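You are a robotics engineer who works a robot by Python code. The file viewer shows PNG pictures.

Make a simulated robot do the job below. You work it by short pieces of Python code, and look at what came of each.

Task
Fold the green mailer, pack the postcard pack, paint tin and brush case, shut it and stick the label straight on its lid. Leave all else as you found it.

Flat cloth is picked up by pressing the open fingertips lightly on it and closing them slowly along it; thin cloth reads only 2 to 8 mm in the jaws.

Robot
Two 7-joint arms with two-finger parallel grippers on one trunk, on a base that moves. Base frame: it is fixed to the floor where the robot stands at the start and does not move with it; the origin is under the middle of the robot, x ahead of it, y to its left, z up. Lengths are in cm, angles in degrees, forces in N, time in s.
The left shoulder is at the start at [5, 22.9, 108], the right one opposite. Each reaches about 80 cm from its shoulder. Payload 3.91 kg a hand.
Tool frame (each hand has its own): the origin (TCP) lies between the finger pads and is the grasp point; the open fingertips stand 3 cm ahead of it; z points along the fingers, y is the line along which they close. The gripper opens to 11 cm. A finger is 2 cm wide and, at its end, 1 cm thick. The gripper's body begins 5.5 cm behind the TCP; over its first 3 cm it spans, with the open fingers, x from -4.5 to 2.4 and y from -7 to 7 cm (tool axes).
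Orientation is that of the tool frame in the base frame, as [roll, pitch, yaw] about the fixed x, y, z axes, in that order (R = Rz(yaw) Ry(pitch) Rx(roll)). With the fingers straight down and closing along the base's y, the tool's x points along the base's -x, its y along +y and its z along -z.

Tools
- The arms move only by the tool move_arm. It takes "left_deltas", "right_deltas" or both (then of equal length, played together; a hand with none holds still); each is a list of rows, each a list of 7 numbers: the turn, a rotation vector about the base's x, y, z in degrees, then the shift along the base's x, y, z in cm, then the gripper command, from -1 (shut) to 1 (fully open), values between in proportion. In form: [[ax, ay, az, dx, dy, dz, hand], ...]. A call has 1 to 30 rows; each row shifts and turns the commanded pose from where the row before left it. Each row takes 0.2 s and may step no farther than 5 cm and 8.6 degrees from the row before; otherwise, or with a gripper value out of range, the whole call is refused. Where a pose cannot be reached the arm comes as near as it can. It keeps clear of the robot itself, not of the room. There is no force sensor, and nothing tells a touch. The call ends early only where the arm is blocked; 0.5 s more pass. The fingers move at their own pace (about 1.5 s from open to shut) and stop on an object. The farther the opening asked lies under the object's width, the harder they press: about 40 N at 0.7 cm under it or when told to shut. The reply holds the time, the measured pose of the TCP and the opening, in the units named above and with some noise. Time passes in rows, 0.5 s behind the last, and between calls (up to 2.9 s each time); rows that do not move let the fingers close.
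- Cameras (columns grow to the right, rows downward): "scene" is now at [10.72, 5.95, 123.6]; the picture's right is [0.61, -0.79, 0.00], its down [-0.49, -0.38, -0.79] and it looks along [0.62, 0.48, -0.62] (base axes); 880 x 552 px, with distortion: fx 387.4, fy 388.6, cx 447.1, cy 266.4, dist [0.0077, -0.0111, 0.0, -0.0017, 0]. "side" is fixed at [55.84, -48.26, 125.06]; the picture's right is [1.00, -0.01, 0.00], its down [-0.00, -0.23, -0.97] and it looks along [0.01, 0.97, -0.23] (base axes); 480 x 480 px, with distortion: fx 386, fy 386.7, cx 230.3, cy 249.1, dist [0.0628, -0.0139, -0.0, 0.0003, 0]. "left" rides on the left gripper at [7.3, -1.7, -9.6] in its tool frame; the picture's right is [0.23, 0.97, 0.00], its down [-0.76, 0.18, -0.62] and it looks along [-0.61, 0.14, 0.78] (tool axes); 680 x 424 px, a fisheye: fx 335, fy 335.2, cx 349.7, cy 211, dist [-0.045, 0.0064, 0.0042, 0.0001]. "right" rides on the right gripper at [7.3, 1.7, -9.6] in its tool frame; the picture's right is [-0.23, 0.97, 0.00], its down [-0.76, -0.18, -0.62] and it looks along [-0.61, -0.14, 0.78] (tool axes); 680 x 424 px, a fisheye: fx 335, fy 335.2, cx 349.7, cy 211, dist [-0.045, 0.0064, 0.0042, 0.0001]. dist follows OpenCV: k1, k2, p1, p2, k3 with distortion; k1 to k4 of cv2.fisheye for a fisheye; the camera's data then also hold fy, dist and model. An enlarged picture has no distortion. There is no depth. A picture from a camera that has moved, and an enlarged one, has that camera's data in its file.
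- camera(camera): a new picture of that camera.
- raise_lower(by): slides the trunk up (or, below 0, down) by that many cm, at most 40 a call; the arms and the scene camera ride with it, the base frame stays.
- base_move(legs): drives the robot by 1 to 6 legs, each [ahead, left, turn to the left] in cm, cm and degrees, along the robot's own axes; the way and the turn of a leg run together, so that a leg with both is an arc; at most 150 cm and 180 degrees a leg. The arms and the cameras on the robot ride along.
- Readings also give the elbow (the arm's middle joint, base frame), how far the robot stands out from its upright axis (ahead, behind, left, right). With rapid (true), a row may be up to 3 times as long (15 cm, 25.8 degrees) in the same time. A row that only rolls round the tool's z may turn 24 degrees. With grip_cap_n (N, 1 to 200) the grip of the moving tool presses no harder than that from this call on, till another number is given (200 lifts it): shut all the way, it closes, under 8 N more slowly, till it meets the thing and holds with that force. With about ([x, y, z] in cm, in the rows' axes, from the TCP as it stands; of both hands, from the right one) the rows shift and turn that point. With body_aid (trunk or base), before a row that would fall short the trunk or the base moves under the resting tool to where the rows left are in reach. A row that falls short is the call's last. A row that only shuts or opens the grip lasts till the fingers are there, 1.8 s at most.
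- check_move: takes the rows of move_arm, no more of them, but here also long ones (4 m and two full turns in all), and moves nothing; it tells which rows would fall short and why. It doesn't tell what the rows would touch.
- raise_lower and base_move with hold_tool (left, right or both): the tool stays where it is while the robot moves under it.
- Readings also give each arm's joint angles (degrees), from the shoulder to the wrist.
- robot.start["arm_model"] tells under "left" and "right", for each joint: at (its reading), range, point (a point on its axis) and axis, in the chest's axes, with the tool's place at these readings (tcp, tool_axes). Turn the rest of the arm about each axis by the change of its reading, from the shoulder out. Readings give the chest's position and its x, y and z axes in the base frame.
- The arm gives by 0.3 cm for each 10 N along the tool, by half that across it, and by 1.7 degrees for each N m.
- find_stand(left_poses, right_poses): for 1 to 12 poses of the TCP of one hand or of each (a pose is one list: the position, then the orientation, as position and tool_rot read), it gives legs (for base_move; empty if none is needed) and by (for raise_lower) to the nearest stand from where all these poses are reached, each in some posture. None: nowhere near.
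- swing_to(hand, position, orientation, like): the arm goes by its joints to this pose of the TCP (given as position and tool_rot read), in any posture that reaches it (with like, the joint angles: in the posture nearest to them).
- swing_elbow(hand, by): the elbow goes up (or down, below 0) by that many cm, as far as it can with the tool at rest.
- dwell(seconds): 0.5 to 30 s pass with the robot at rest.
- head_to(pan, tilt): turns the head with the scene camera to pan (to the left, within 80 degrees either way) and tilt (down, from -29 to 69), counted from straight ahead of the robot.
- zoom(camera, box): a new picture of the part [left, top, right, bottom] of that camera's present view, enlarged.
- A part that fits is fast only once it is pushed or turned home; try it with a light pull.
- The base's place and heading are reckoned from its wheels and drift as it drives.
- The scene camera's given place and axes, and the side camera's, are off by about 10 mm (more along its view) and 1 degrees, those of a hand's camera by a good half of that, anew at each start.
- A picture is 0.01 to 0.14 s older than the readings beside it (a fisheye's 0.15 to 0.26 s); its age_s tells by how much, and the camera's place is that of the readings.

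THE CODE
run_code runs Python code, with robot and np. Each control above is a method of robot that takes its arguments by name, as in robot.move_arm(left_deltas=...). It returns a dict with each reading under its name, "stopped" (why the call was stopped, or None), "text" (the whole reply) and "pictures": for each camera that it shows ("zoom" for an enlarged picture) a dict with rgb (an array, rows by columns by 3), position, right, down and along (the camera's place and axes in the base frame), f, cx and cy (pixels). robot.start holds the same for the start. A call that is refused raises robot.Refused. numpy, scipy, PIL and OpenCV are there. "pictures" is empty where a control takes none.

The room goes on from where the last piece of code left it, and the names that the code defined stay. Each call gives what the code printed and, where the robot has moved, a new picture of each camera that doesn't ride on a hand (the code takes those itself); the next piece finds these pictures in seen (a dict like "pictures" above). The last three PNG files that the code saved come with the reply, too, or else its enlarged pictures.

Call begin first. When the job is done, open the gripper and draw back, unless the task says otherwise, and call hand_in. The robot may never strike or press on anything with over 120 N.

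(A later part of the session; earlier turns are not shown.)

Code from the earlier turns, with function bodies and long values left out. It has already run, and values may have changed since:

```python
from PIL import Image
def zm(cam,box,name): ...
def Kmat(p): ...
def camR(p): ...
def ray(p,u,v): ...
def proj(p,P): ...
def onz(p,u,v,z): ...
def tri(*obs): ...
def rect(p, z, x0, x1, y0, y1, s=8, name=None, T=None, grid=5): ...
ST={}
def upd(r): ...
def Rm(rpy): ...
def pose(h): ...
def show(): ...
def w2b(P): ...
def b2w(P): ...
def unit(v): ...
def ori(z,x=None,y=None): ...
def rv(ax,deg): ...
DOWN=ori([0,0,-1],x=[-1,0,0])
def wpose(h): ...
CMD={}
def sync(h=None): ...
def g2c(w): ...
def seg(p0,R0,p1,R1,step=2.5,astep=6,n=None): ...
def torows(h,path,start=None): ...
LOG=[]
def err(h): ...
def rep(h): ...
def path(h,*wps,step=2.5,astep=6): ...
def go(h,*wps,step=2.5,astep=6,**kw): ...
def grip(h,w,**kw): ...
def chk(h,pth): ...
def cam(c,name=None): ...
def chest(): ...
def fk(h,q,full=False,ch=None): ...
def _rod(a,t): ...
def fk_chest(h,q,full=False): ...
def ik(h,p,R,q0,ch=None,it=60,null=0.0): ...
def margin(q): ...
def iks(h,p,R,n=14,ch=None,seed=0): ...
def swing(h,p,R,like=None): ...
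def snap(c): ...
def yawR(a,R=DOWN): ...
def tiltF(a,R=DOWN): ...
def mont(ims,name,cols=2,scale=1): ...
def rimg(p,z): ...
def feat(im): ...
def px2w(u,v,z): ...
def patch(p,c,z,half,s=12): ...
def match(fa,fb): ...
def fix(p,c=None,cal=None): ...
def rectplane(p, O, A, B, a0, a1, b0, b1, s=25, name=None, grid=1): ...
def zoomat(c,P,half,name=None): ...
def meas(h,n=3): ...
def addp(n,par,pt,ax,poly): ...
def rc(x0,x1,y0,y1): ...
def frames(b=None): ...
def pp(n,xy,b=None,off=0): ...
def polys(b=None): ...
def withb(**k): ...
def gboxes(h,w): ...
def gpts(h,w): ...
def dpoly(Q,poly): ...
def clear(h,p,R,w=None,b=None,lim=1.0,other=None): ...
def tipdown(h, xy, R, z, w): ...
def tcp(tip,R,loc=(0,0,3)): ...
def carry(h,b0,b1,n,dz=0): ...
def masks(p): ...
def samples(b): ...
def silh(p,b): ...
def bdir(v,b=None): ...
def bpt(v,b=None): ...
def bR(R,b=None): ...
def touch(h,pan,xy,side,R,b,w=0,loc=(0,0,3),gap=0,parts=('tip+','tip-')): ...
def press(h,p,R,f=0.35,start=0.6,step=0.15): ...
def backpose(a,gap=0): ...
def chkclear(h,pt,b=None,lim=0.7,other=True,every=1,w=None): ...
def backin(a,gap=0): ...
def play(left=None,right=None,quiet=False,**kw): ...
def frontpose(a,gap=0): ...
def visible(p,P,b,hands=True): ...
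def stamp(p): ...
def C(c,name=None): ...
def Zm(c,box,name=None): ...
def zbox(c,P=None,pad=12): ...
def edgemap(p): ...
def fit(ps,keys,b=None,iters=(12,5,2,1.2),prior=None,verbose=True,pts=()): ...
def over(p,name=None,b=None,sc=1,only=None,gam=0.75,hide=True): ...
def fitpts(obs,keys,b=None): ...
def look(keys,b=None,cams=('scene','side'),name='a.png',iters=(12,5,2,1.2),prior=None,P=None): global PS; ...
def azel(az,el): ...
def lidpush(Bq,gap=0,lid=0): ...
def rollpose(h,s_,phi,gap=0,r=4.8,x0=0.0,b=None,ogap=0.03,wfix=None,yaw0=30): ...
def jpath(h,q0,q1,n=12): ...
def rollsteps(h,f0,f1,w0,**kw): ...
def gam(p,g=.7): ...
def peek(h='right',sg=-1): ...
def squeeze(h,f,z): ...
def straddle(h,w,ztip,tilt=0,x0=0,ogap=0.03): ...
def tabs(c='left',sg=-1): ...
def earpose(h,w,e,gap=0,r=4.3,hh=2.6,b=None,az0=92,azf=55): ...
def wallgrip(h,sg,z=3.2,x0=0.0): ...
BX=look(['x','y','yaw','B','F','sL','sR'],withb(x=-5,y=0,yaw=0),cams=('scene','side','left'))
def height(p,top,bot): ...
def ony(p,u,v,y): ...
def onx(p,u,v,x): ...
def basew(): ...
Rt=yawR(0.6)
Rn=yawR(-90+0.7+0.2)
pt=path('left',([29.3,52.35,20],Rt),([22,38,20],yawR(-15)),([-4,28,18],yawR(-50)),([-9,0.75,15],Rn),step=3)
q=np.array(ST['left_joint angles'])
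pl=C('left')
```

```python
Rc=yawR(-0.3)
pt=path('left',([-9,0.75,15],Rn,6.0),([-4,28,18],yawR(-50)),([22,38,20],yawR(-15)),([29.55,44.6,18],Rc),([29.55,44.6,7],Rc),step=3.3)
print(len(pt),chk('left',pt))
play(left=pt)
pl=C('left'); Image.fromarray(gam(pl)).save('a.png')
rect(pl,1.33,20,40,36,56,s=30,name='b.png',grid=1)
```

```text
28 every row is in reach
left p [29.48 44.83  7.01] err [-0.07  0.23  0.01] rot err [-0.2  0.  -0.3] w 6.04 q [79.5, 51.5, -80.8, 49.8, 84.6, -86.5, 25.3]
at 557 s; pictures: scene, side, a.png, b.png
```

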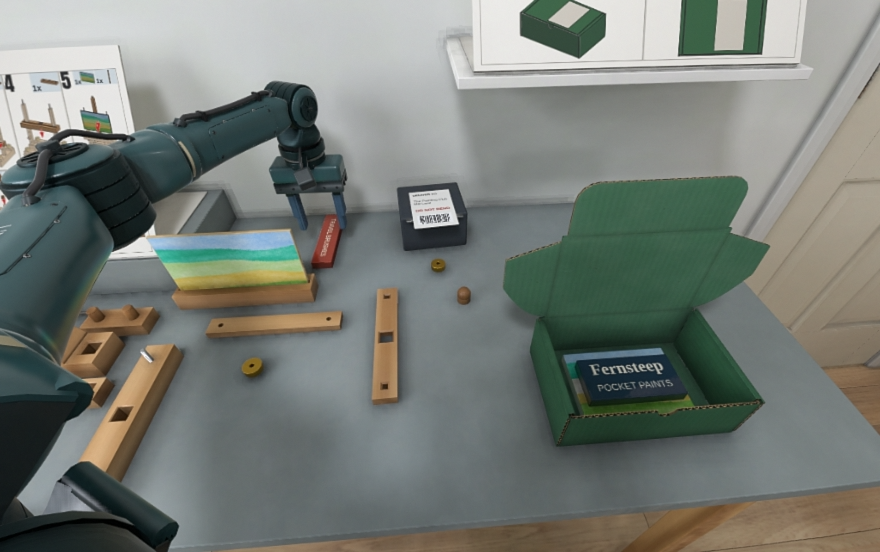

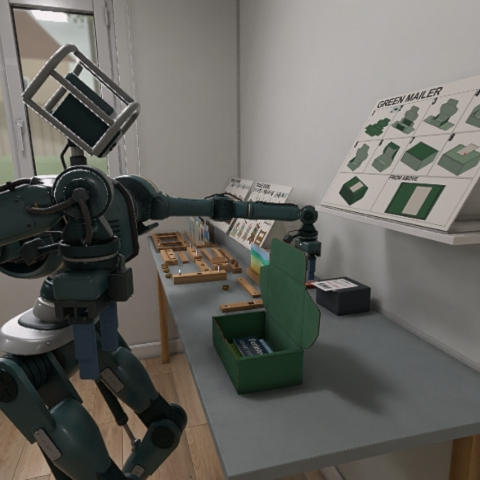

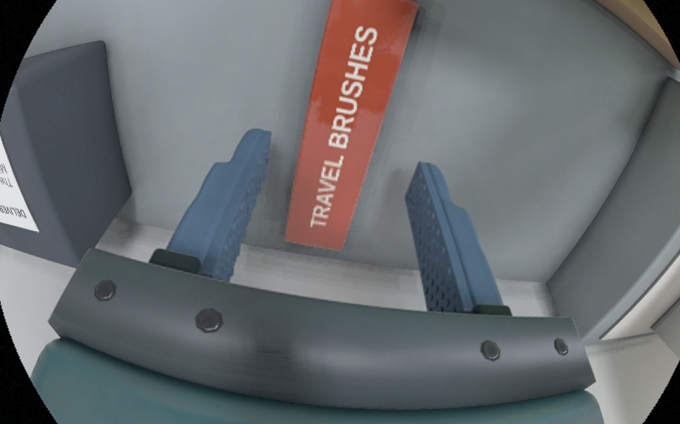

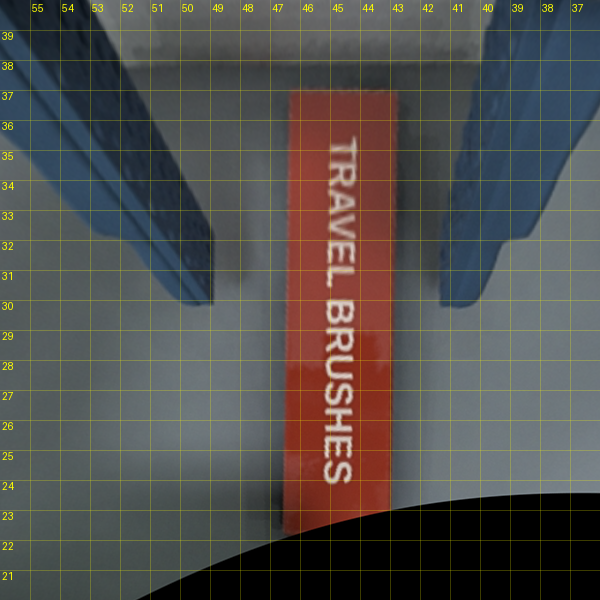

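```python
Rc=yawR(-0.6)
go('left',([29.6,44.5,3.25],Rc),step=1.0)
grip('left',0); upd(robot.dwell(seconds=0.5)); rep('left')
assert 3.0<ST['left_grip_width']<4
go('left',([29.2,44.5,6],Rc),step=1.0)
pt=path('left',([29.2,44.5,20],Rc),([22,36,20],yawR(-15)),([-4,28,18],yawR(-50)),([-9,0.75,15],Rn),([-4.65,0.75,13],Rn),([-4.65,0.75,8],Rn),step=3)
play(left=pt)
pl=C('left'); over(pl,'a.png',sc=1.3)
```

```text
left p [29.4  44.61  3.03] err [-0.2   0.11 -0.22] rot err [-0.2  0.   0. ] w 6.04 q [75.3, 49.8, -80.3, 47.3, 84.4, -82.4, 24.4]
left p [29.39 44.58  3.01] err [-0.21  0.08 -0.24] rot err [ 0.3 -0.   0. ] w 3.43 q [75.3, 49.7, -80.4, 47.4, 84.1, -82.5, 24.7]
left p [29.39 44.58  3.01] err [-0.21  0.08 -0.24] rot err [ 0.3 -0.   0. ] w 3.42 q [75.3, 49.7, -80.4, 47.4, 84.0, -82.5, 24.7]
left p [29.06 44.46  6.  ] err [-0.14 -0.04  0.  ] rot err [ 0.2 -0.   0. ] w 3.42 q [77.6, 51.9, -79.5, 51.6, 83.5, -85.9, 26.6]
left p [-4.69  0.65  7.88] err [-0.04 -0.1  -0.12] rot err [ 0.  -0.1  0. ] w 0.0 q [82.2, 2.4, -88.1, 76.6, 81.9, -89.8, 13.0]
at 568 s; pictures: scene, side, a.png
```

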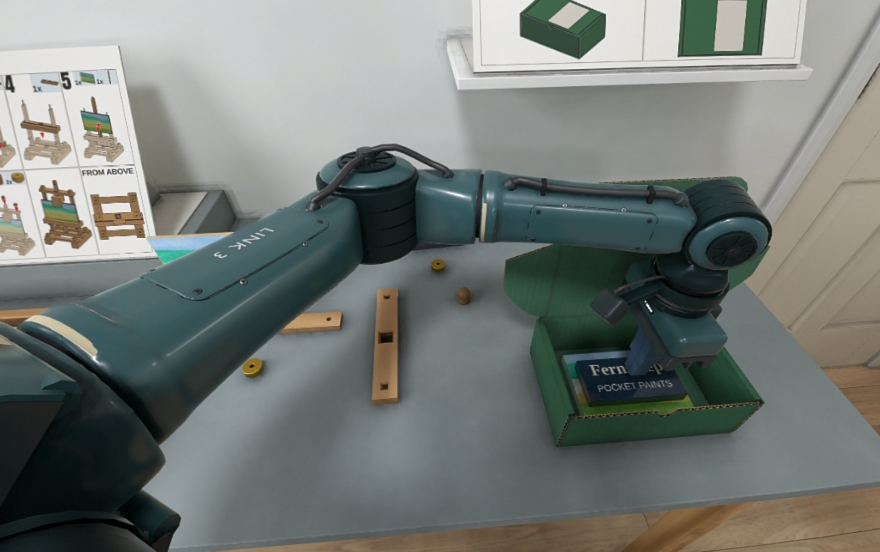

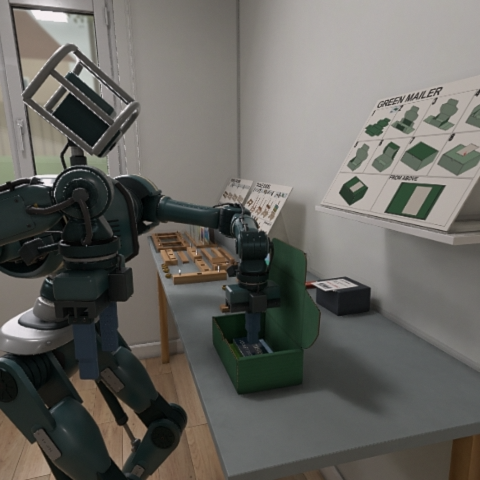

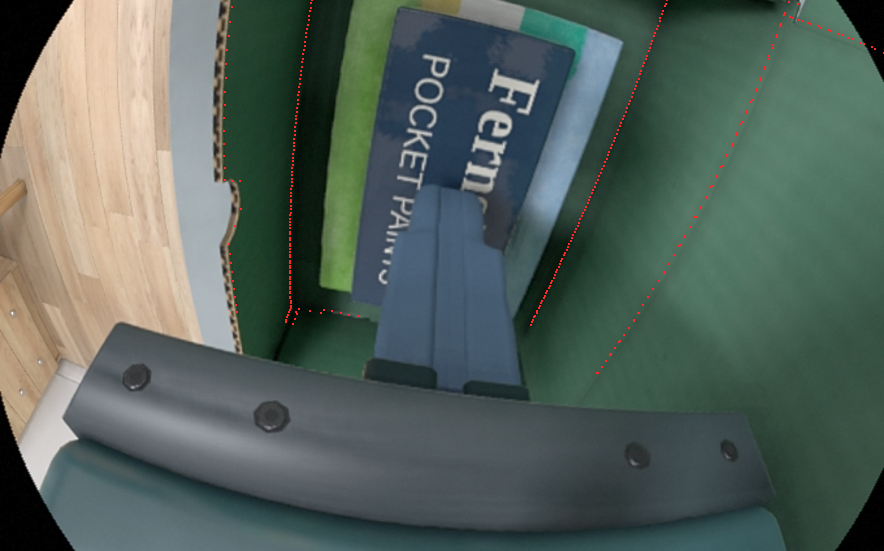

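```python
for t in LOG[-3:]: print(t[:700]); print('--')
go('left',([-5,0.75,15],Rn),([-9,2,18],Rn),([-6,28,24],yawR(-50)),([8,42,27],yawR(-15),6),step=3)
pl=C('left'); Image.fromarray(gam(pl)).save('a.png')
```

```text
t: 560.9
left_position: [82.06, 82.47, 85.96]
left_tool_rot: [179.8, 0.0, -165.6]
left_grip_width: 3.42
left_joint angles: [77.6, 51.9, -79.5, 51.6, 83.5, -85.9, 26.6]
left_elbow: [52.42, 87.0, 107.7]
right_position: [39.14, -1.54, 101.69]
right_tool_rot: [-179.8, -0.2, 177.5]
right_grip_width: 6.01
right_joint angles: [105.5, 91.9, -86.3, 117.1, 98.4, -107.3, 15.9]
right_elbow: [11.22, -6.1, 111.8]
left joints allow a turn about the tool's z of: [190.0, -140.0]
trunk travel left (down, up): [-33.3, 17.0]
robot x, y, heading: [17.52, 47.91, -13.1]
stands out: [59.9, 29.5, 54.6, 59.8]
chest position: [17.31, 47.66, 111.44]
chest axes: [[0.9743, -0.2252, 0.0], [0.2252, 0.9743, 0.0], [0.0, 0.0,
--
t: 567.4
left_position: [58.63, 31.0, 93.81]
left_tool_rot: [179.9, -0.2, 105.8]
left_grip_width: 0.0
left_joint angles: [87.6, 1.6, -83.8, 80.3, 86.5, -95.7, 17.2]
left_elbow: [57.13, 61.01, 110.15]
right_position: [39.14, -1.54, 101.69]
right_tool_rot: [-179.8, -0.2, 177.5]
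right_grip_width: 6.01
right_joint angles: [105.8, 91.8, -86.2, 117.0, 98.6, -107.7, 16.0]
right_elbow: [11.14, -5.98, 111.38]
left joints allow a turn about the tool's z of: [180.0, -150.0]
trunk travel left (down, up): [-33.3, 17.0]
robot x, y, heading: [17.52, 47.91, -13.1]
stands out: [50.1, 29.5, 29.5, 59.8]
chest position: [17.35, 47.7, 111.15]
chest axes: [[0.9743, -0.2252, 0.0001], [0.2252, 0.9743, 0.0001], [-0.
--
t: 568.4
left_position: [60.8, 31.41, 87.84]
left_tool_rot: [179.9, 0.0, 105.9]
left_grip_width: 0.0
left_joint angles: [82.2, 2.4, -88.1, 76.6, 81.9, -89.8, 13.0]
left_elbow: [57.0, 61.57, 107.28]
right_position: [39.14, -1.54, 101.69]
right_tool_rot: [-179.8, -0.2, 177.5]
right_grip_width: 6.01
right_joint angles: [105.5, 92.0, -86.5, 117.2, 98.3, -107.2, 15.9]
right_elbow: [10.75, -6.13, 111.99]
left joints allow a turn about the tool's z of: [180.0, -160.0]
trunk travel left (down, up): [-33.3, 17.0]
robot x, y, heading: [17.52, 47.91, -13.1]
stands out: [52.0, 29.5, 29.5, 59.8]
chest position: [17.38, 47.88, 111.43]
chest axes: [[0.9743, -0.2252, 0.0001], [0.2252, 0.9743, 0.0], [-0.0001
--
left p [ 7.62 42.12 26.93] err [-0.38  0.12 -0.07] rot err [-0.  0. -0.] w 5.94 q [97.8, 74.3, -71.2, 110.7, 102.0, -113.7, 52.3]
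at 573 s; pictures: scene, side, a.png
```

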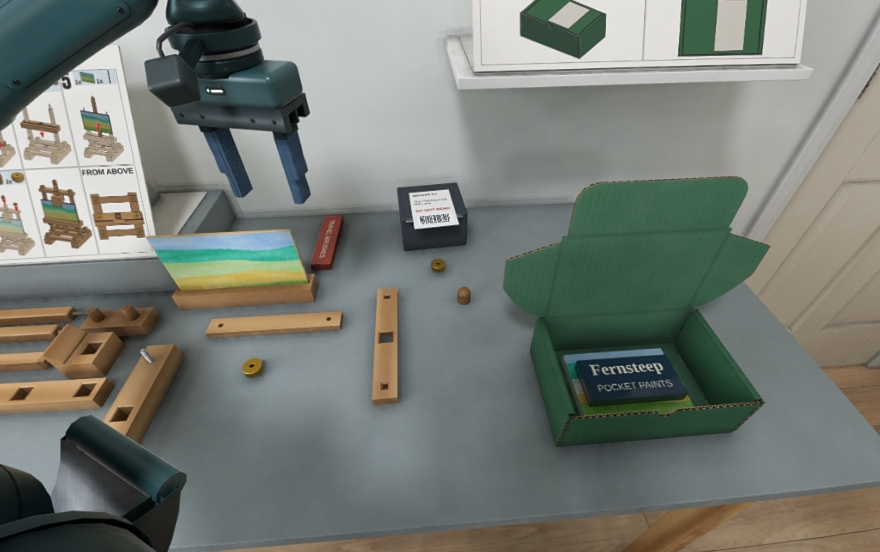

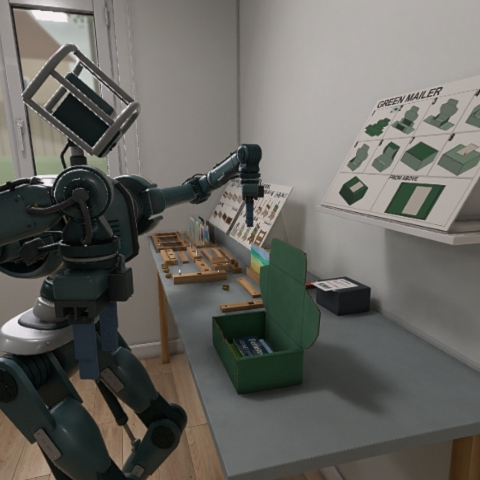

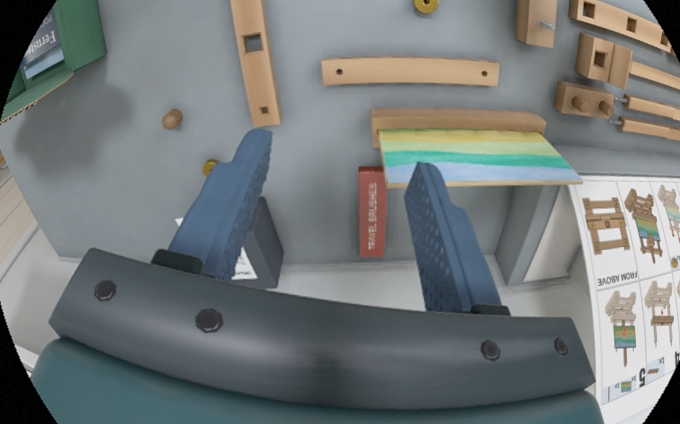

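```python
go('left',([22,42,22],DOWN),([27,44.6,12],DOWN),step=3)
pl=C('left'); 
rect(pl,1.33,17,41,34,56,s=30,name='a.png',grid=1)
zl=zoomat('left',[29,44.7,1],110,'b.png')
zs=Zm('scene',[290,205,400,274],'c.png')
```

```text
left p [26.71 44.71 11.82] err [-0.29  0.11 -0.18] rot err [0.  0.1 0. ] w 5.94 q [83.8, 58.1, -80.8, 63.4, 85.4, -92.1, 33.0]
at 575 s; pictures: scene, side, a.png, b.png, c.png
```

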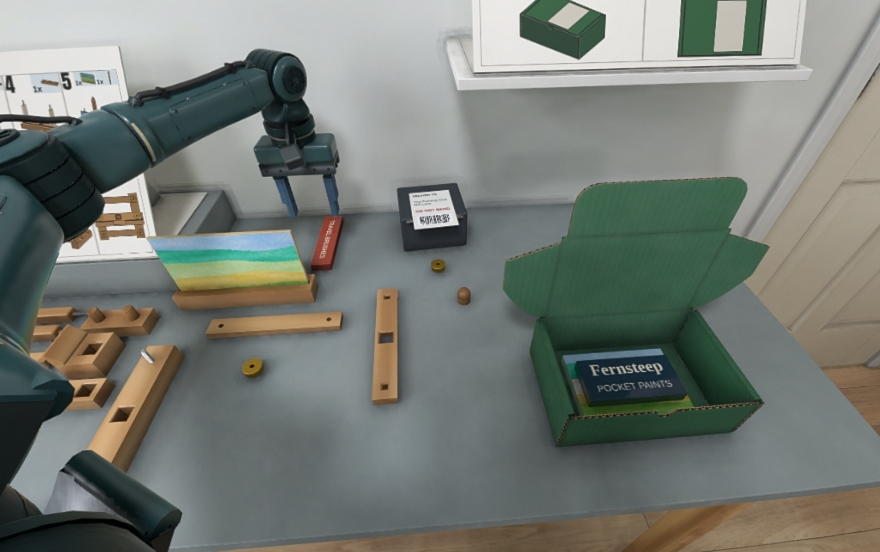

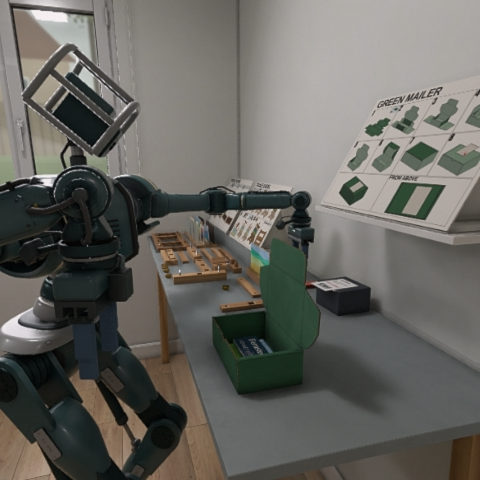

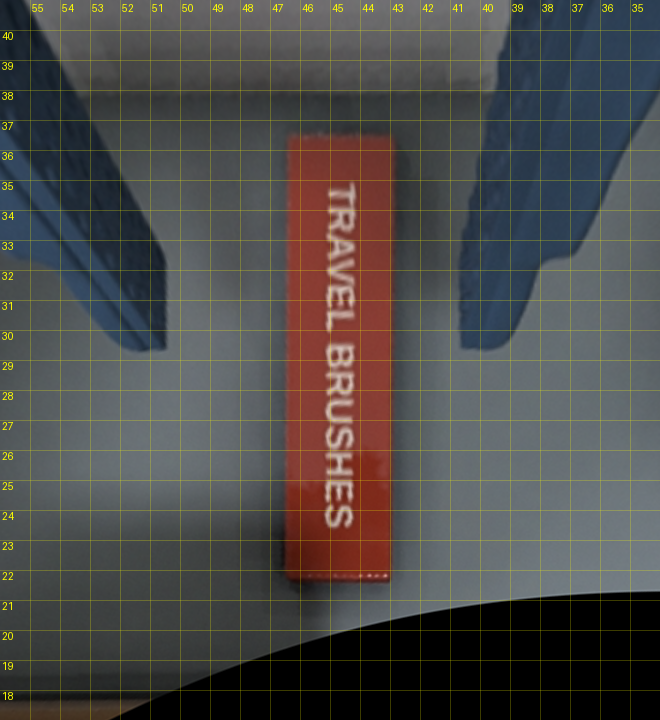

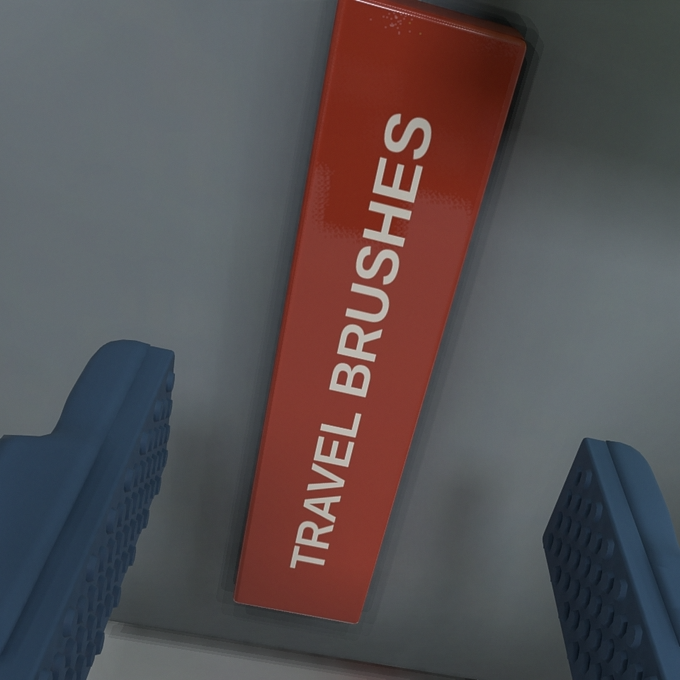

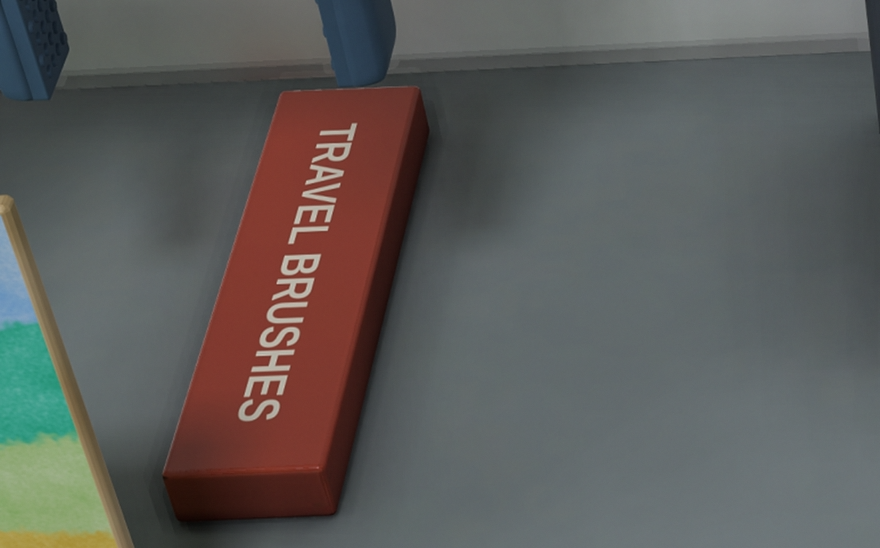

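```python
Rc=yawR(-0.5)
go('left',([29.2,44.5,7],Rc),step=2)
go('left',([29.2,44.5,3.6],Rc),step=1.0)
e=err('left')[0]; go('left',([29.2-e[0],44.62-e[1],3.15-e[2]],Rc),step=0.5)
grip('left',0,grip_cap_n=45); upd(robot.dwell(seconds=1)); rep('left')
ims=[]
P0=CMD['left'][0].copy()
for dz in (0.6,1.5,2.5):
    go('left',(P0+[0,0,dz],Rc),step=0.5); upd(robot.dwell(seconds=1.0)); ims.append(gam(C('left')))
    print(ST['left_grip_width'])
ims.append(gam(Zm('scene',[290,205,400,274]))[:424,:680])
mont(ims,'a.png')
```

```text
left p [28.9  44.45  6.79] err [-0.3  -0.05 -0.21] rot err [ 0.   0.2 -0. ] w 5.94 q [81.9, 52.7, -85.8, 52.4, 87.6, -85.3, 27.2]
left p [29.15 44.6   3.61] err [-0.05  0.1   0.01] rot err [ 0.   0.1 -0. ] w 5.94 q [78.2, 51.4, -85.4, 50.3, 87.4, -81.7, 26.2]
left p [29.13 44.61  3.05] err [-0.13  0.09 -0.09] rot err [0.1 0.1 0.1] w 5.94 q [77.6, 51.0, -85.3, 49.3, 87.4, -81.2, 25.8]
left p [29.11 44.59  3.06] err [-0.14  0.07 -0.08] rot err [0.1 0.1 0.1] w 3.41 q [77.6, 51.0, -85.3, 49.3, 87.4, -81.1, 25.8]
left p [29.11 44.59  3.06] err [-0.14  0.07 -0.08] rot err [0.  0.1 0.1] w 3.39 q [77.6, 51.0, -85.3, 49.3, 87.4, -81.1, 25.8]
left p [29.23 44.61  3.57] err [-0.02  0.09 -0.17] rot err [0.  0.1 0.1] w 3.39 q [78.1, 51.3, -85.1, 49.8, 87.2, -81.8, 26.0]
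3.39
left p [29.15 44.54  4.51] err [-0.1   0.02 -0.13] rot err [0.1 0.1 0.1] w 3.39 q [79.0, 51.7, -84.9, 50.5, 87.0, -82.9, 26.3]
3.39
left p [29.01 44.71  5.56] err [-0.24  0.19 -0.08] rot err [0.  0.1 0.1] w 3.39 q [79.9, 52.0, -84.6, 51.1, 86.8, -84.1, 26.6]
3.39
at 585 s; pictures: scene, side, a.png
```

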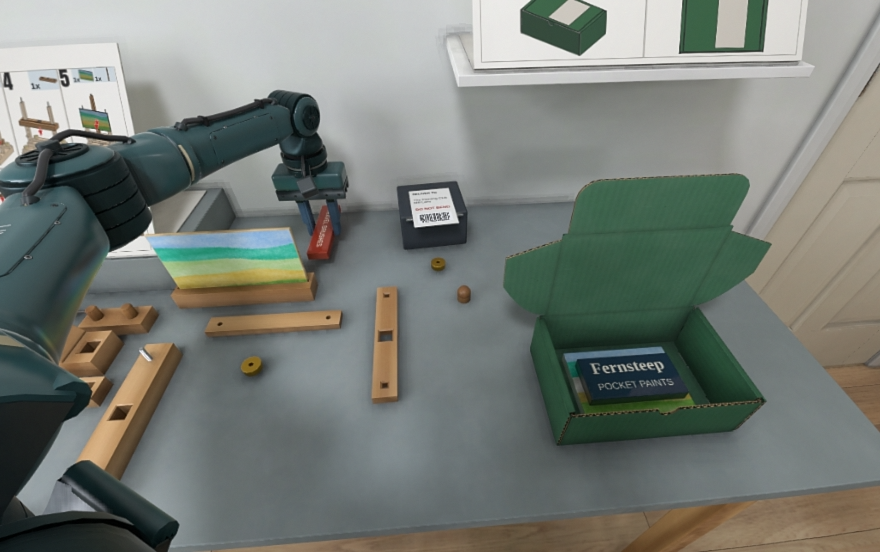

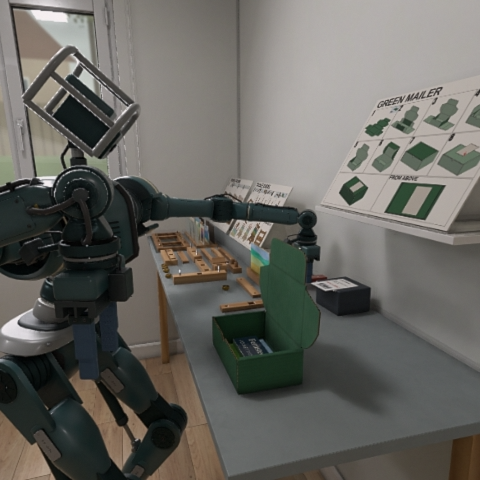

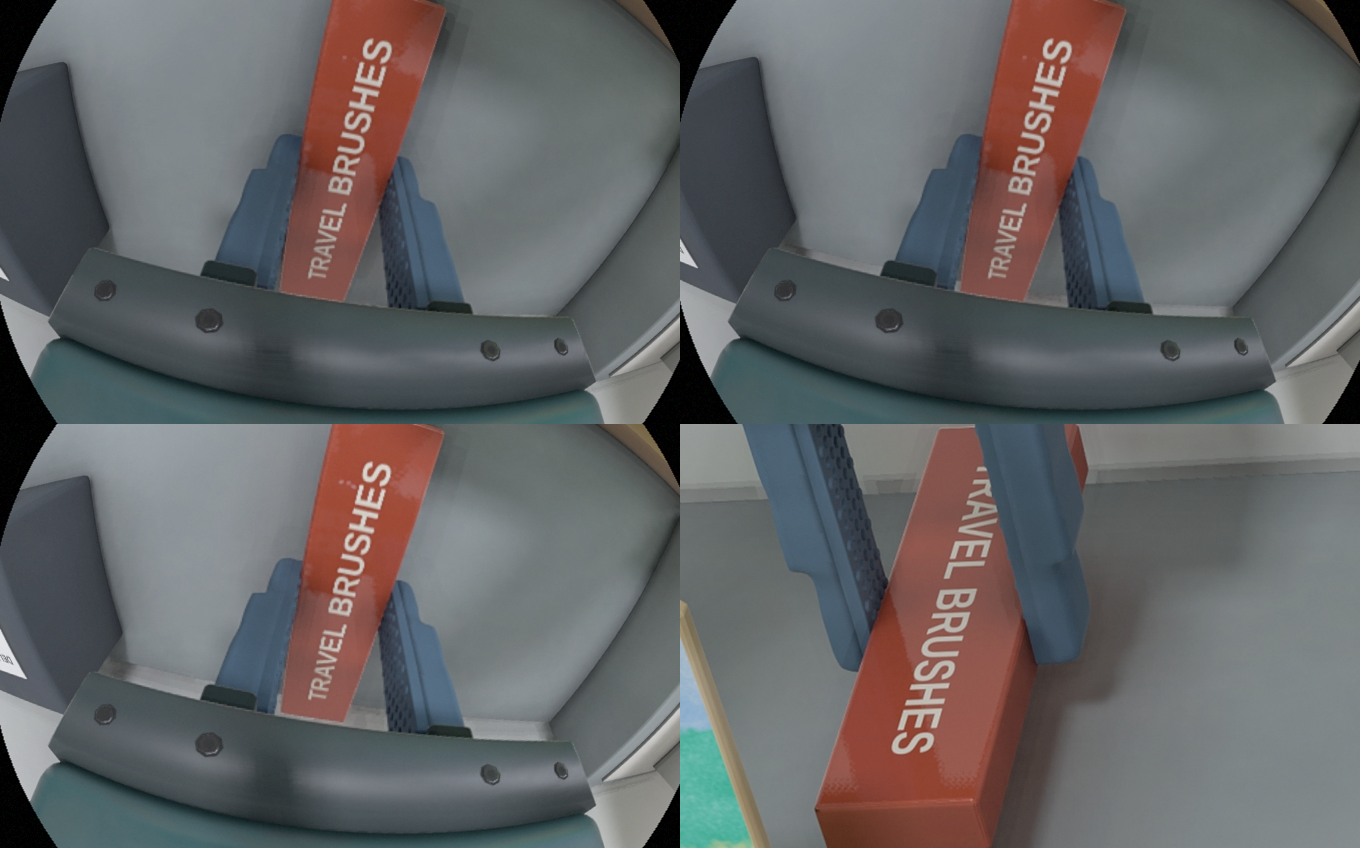

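```python
ims=[]
def zc(): return Zm('left',[260,0,480,310])
a0=zc(); 
go('left',(P0+[0,0,1.0],Rc),step=0.5); a1=zc()
upd(robot.dwell(seconds=4.0)); print(ST['left_grip_width']); a2=zc()
mont([gam(a0),gam(a1),gam(a2)],'a.png',cols=3)
Zm('scene',[295,215,365,259],'b.png')
```

```text
left p [29.24 44.59  3.93] err [-0.02  0.07 -0.21] rot err [0.  0.1 0.1] w 3.39 q [78.2, 51.1, -84.4, 49.6, 86.8, -82.5, 25.9]
3.39
at 590 s; pictures: scene, side, b.png
```

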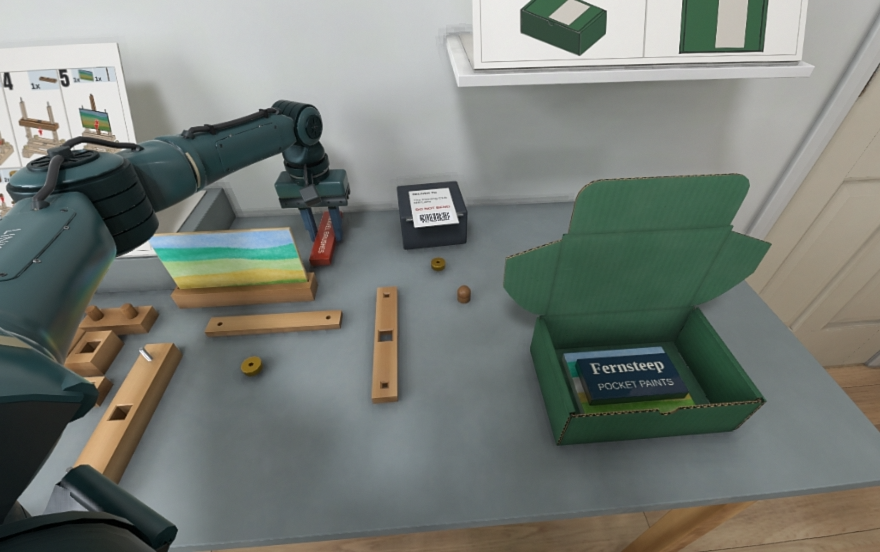

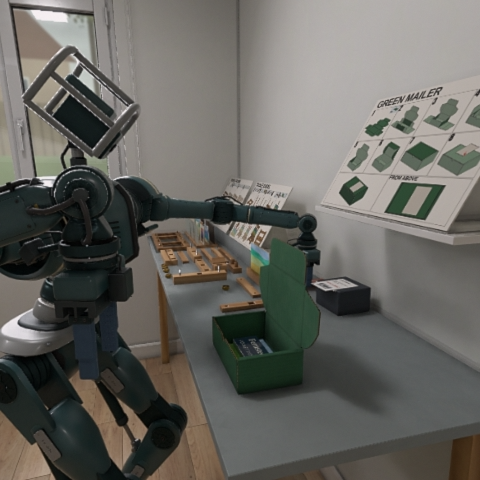

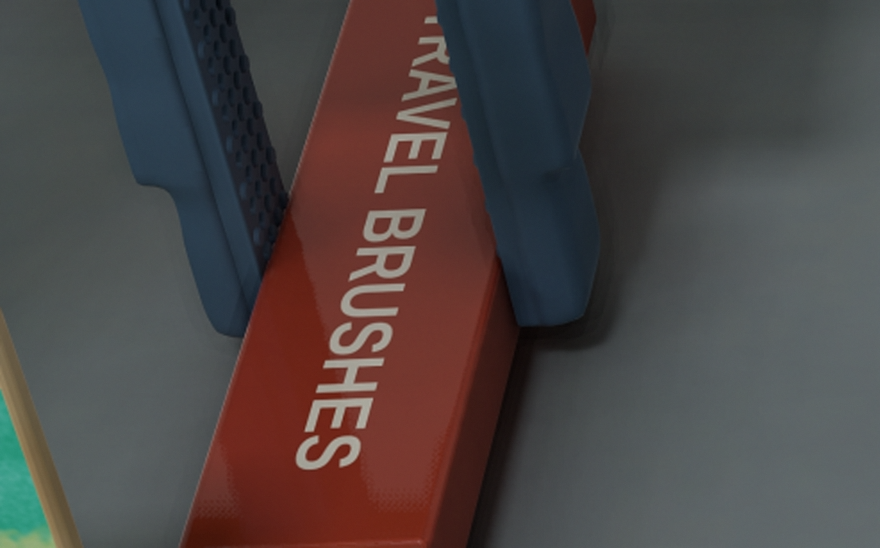

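```python
mont([gam(a0),gam(a1),gam(a2)],'a.png',cols=3)
def txtc(a):
    I=a['rgb'].astype(int); m=(I[...,0]-I[...,1]>45)
    from scipy.ndimage import binary_fill_holes,label
    f=binary_fill_holes(m); t=f&~m; ys,xs=np.nonzero(t); return np.percentile(ys,[0.5,50,99.5]),np.percentile(xs,[0.5,50,99.5]),np.nonzero(f)[0].max()
for a in (a0,a1,a2): print(txtc(a))
```

```text
(array([ 36., 300., 558.]), array([215.74, 308.  , 470.  ]), np.int64(643))
(array([142., 358., 598.]), array([215., 291., 368.]), np.int64(644))
(array([142., 351., 598.]), array([215., 292., 368.]), np.int64(644))
at 590 s; pictures: none, as the robot has not moved
```

View a.png

```text
The path a.png is not an absolute path, it should start with `/`. Maybe you meant /a.png?
```

```python
import os; print(os.getcwd())
mont([gam(a0),gam(a1),gam(a2)],'d.png',cols=3)
```

```text
/workdir/runs/start0
at 590 s; pictures: none, as the robot has not moved
```

```python
print(a0['rgb'].shape)
mont([gam(a0),gam(a1),gam(a2)],'a.png',cols=3,scale=0.65)
```

```text
(680, 680, 3)
at 590 s; pictures: a.png
```

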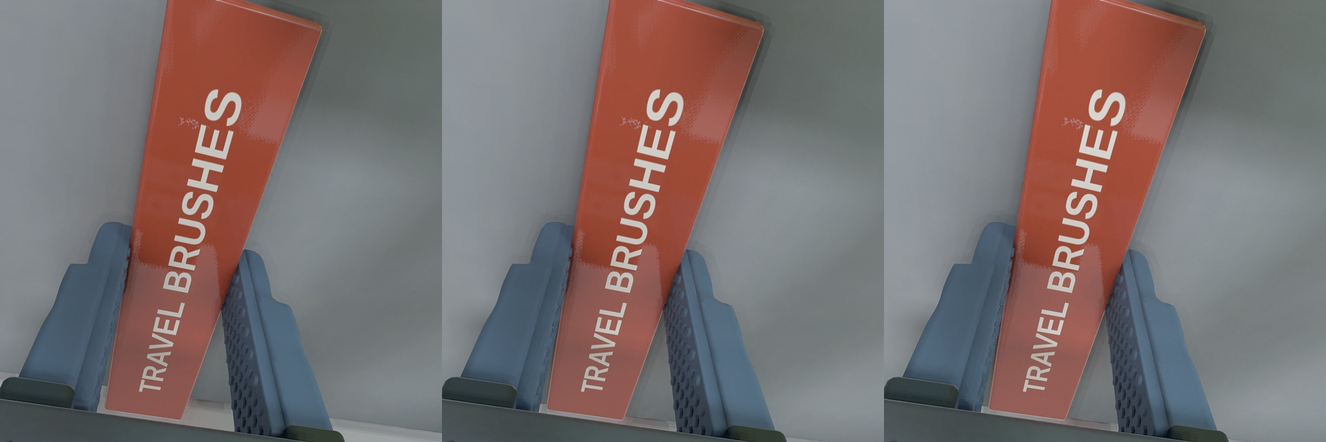

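```python
def held(h,lo,hi):
    w=ST[h+'_grip_width']
    if not lo<w<hi: raise RuntimeError('lost %.2f'%w)
for wp in [([28.5,44.5,6],Rc),([27,38,6.5],Rc),([14,38,6.5],Rc),([2,38,7],yawR(-15)),([-8,30,7.5],yawR(-55)),([-8,24,7.5],Rn),([-8,24,12],Rn)]:
    go('left',wp,step=1.8,astep=5); held('left',3.2,3.7)
pl=C('left'); over(pl,'a.png',sc=1.3)
```

```text
left p [28.4  44.78  5.93] err [-0.1   0.28 -0.07] rot err [0.1 0.1 0.1] w 3.39 q [79.7, 53.8, -83.8, 54.8, 86.3, -84.7, 28.4]
left p [26.92 37.99  6.33] err [-0.08 -0.01 -0.17] rot err [0.1 0.1 0.1] w 3.39 q [79.5, 49.0, -83.6, 59.1, 84.9, -85.1, 37.6]
left p [13.84 38.12  6.37] err [-0.16  0.12 -0.13] rot err [-0.1 -0.1  0.1] w 3.39 q [75.5, 66.5, -82.1, 100.3, 83.3, -85.6, 61.3]
left p [ 1.98 38.11  6.82] err [-0.02  0.11 -0.18] rot err [-0.02  0.32 -0.2 ] w 3.39 q [74.0, 75.6, -83.9, 127.4, 81.4, -85.0, 64.8]
left p [-8.22 30.13  7.37] err [-0.22  0.13 -0.13] rot err [ 0.22  0.03 -0.1 ] w 3.39 q [76.0, 56.6, -87.1, 139.5, 78.4, -90.4, 55.5]
left p [-8.24 24.25  7.39] err [-0.24  0.25 -0.11] rot err [0.1 0.2 0. ] w 3.39 q [79.3, 43.7, -88.8, 130.9, 80.3, -90.4, 26.1]
left p [-8.15 24.1  11.93] err [-0.15  0.1  -0.07] rot err [-0.   0.1 -0.3] w 3.39 q [84.0, 43.5, -83.9, 131.5, 88.2, -94.3, 26.4]
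at 601 s; pictures: scene, side, a.png
```

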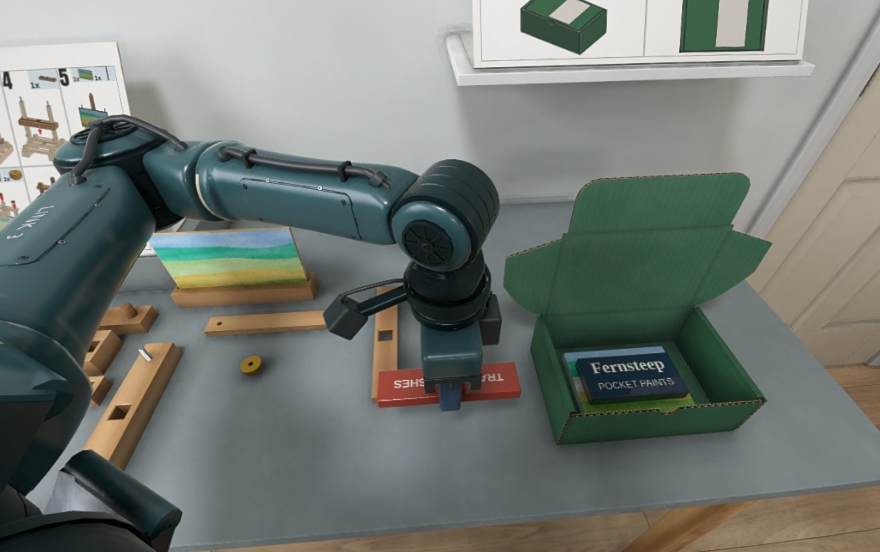

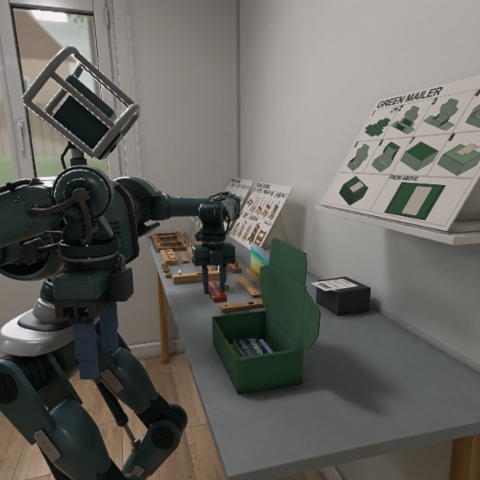

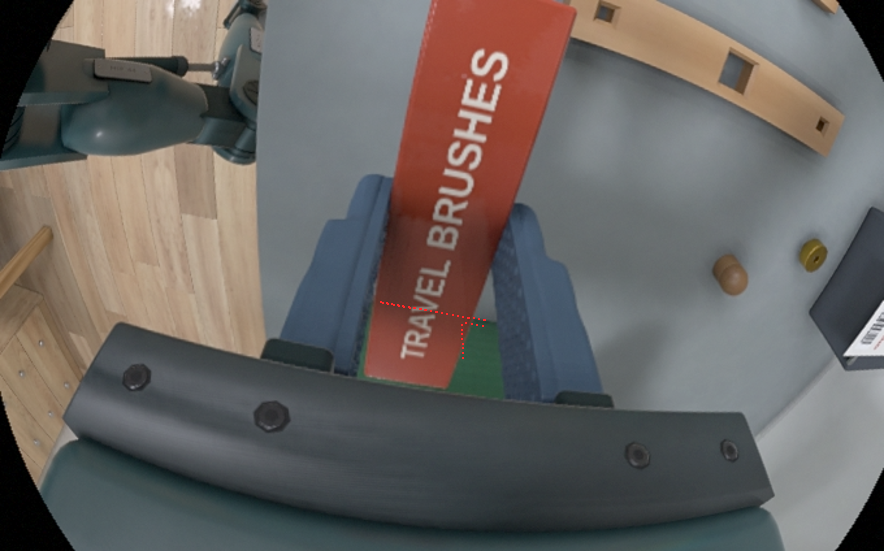

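```python
go('left',([-7,0.75,12.3],Rn),([-4.6,0.75,11],Rn),([-4.6,0.75,7],Rn),step=1.6); held('left',3.2,3.7)
z=7
while z>5.7:
    z-=0.2; go('left',([-4.6,0.75,z],Rn),quiet=True); e=err('left')[0][2]; print(round(z,2),round(wpose('left')[0][2],2))
    if e>0.12 and z<6.5: break
pl=C('left'); over(pl,'a.png',sc=1.3)
grip('left',4.8); upd(robot.dwell(seconds=0.5))
go('left',([-4.8,0.75,14],Rn),step=1.5)
pl=C('left'); over(pl,'b.png',sc=1.3)
rect(pl,1.5,-14,5,-13,14,s=28,name='c.png',grid=1)
```

```text
left p [-4.85  1.    6.94] err [-0.25  0.25 -0.06] rot err [-0.   0.  -0.3] w 3.39 q [82.0, 2.7, -89.3, 76.6, 82.3, -88.5, 12.6]
6.8 6.93
6.6 6.93
6.4 6.92
left p [-4.71  0.83  6.39] err [-0.11  0.08 -0.01] rot err [-0.   0.  -0.3] w 4.78 q [81.5, 2.5, -89.6, 76.3, 81.8, -88.0, 12.5]
left p [-4.89  1.01 13.9 ] err [-0.09  0.26 -0.1 ] rot err [-0.   0.  -0.3] w 4.78 q [87.7, 2.7, -83.8, 78.1, 86.5, -95.5, 13.7]
at 609 s; pictures: scene, side, a.png, b.png, c.png
```

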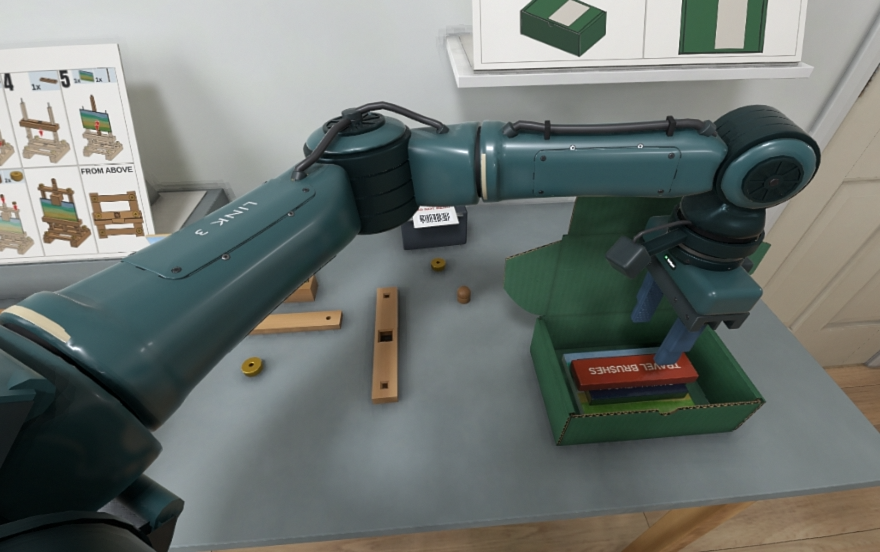

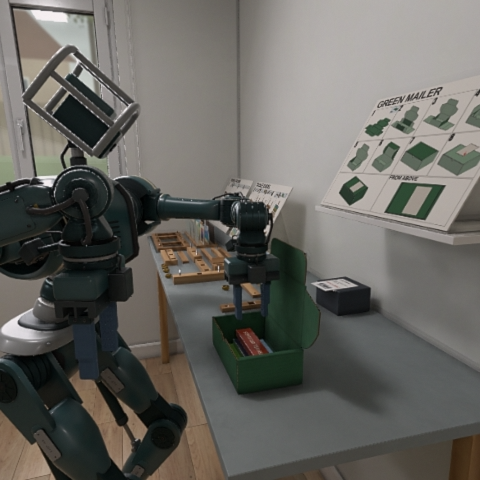

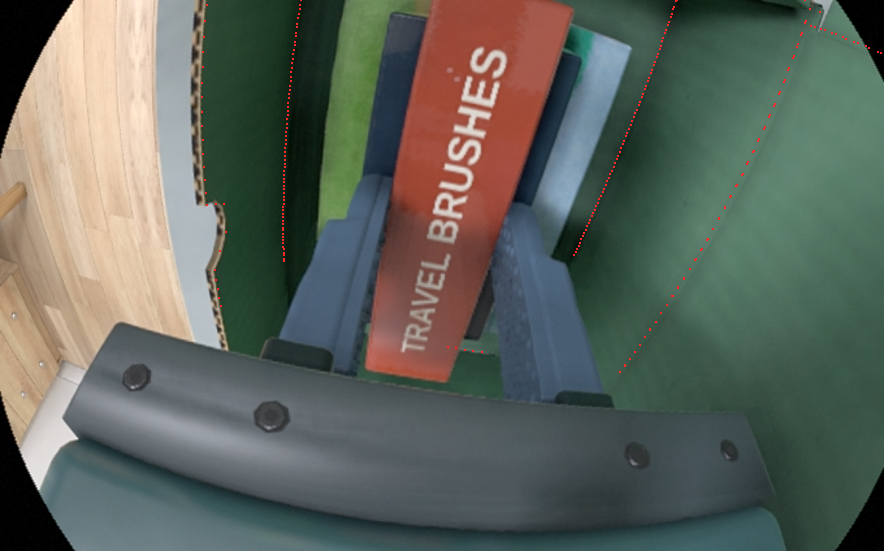

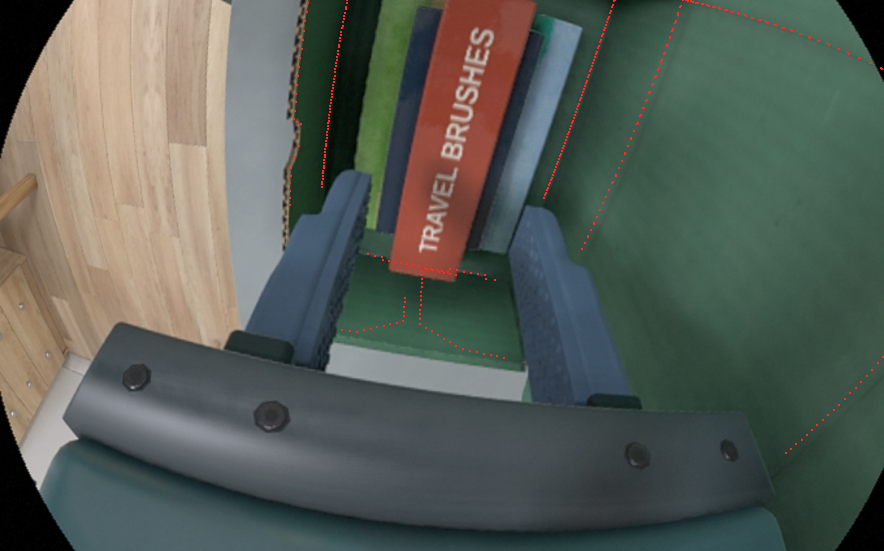

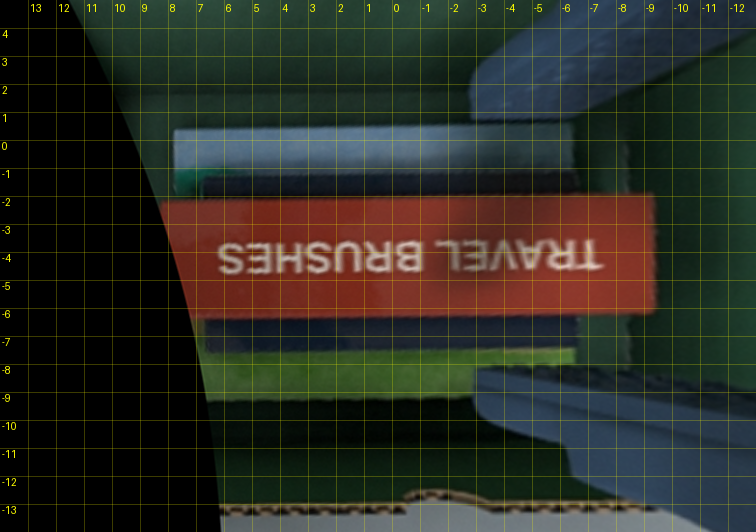

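```python
BX.update(x=-4.62,y=0.8,yaw=0.6)
go('left',([-12.3,0.8,13],Rn,3.4),step=2)
go('left',([-12.3,0.8,10.8],Rn),step=1)
pl=C('left'); rect(pl,7.1,-18,-2,-8,10,s=35,name='a.png',grid=1)
print(clear('left',np.array([-12.3,0.8,3.6]),Rn,3.4))
```

```text
left p [-12.3    0.81  12.8 ] err [ 0.    0.01 -0.2 ] rot err [ 0.  -0.1 -0.3] w 3.4 q [86.5, -1.3, -85.4, 86.7, 86.1, -94.5, 26.3]
left p [-12.27   0.75  10.57] err [ 0.03 -0.05 -0.23] rot err [-0.   0.  -0.3] w 3.4 q [84.3, -1.0, -87.0, 86.7, 84.2, -92.7, 26.0]
[('tip+', 'base', 0.35), ('tip+', 'F', 0.49), ('tip+', 'table', 0.6), ('fin+', 'F', 0.41), ('tip-', 'table', 0.6)]
at 612 s; pictures: scene, side, a.png
```

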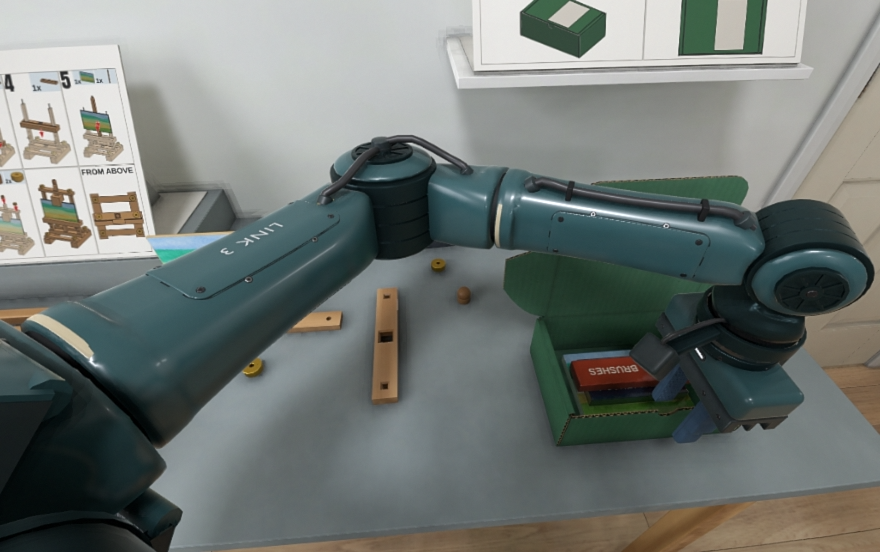

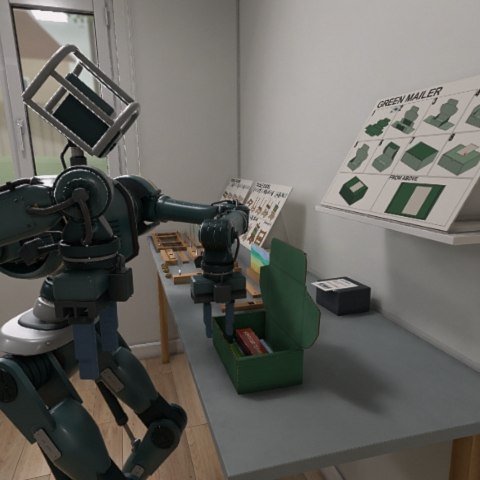

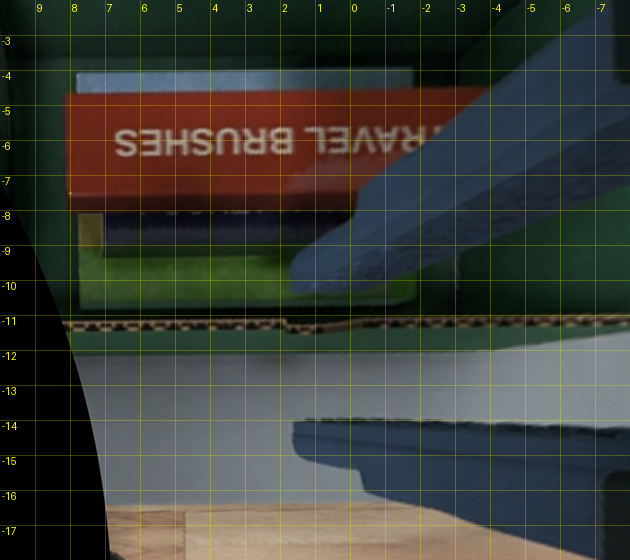

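```python
go('left',([-12.45,0.8,8],Rn),([-12.45,0.8,3.75],Rn),step=0.8)
go('left',([-10.55,0.8,3.75],Rn),step=0.25)
go('left',([-11.4,0.8,3.8],Rn),step=0.4)
go('left',([-11.4,0.8,13],Rn),([-7,0.8,15],Rn),step=1.5)
pl=C('left'); over(pl,'b.png',sc=1.3)
rect(pl,1.5,-14,5,-13,14,s=28,name='c.png',grid=1)
go('left',([-10,2,18],Rn),([-6,28,24],yawR(-50)),([4,40,26],yawR(-20),6),step=3)
b=look(['x','y','yaw','lid'],cams=('scene',))
```

```text
left p [-12.48   0.95   3.46] err [-0.03  0.15 -0.29] rot err [-0.   0.  -0.3] w 3.4 q [77.5, -1.4, -92.3, 84.6, 77.7, -86.9, 25.2]
left p [-10.47   0.97   3.63] err [ 0.08  0.17 -0.12] rot err [-0.   0.1 -0.3] w 3.38 q [79.3, 0.0, -92.8, 83.1, 79.7, -86.0, 22.4]
left p [-11.5    1.03   3.58] err [-0.1   0.23 -0.22] rot err [-0.   0.  -0.3] w 3.43 q [79.1, -0.5, -92.9, 84.1, 79.4, -86.2, 23.8]
left p [-7.11  0.84 14.91] err [-0.11  0.04 -0.09] rot err [-0.   0.1 -0.3] w 3.43 q [89.6, 2.0, -84.5, 81.1, 88.8, -95.4, 17.6]
left p [ 3.99 40.27 25.92] err [-0.01  0.27 -0.08] rot err [ 0.07  0.19 -0.3 ] w 5.99 q [97.8, 73.9, -71.1, 118.8, 105.6, -111.9, 56.1]
{'x': -4.59, 'y': 0.74, 'yaw': 0.67, 'lid': -2.08} med 0.46 n 251
at 623 s; pictures: scene, side, b.png, c.png, a.png
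```

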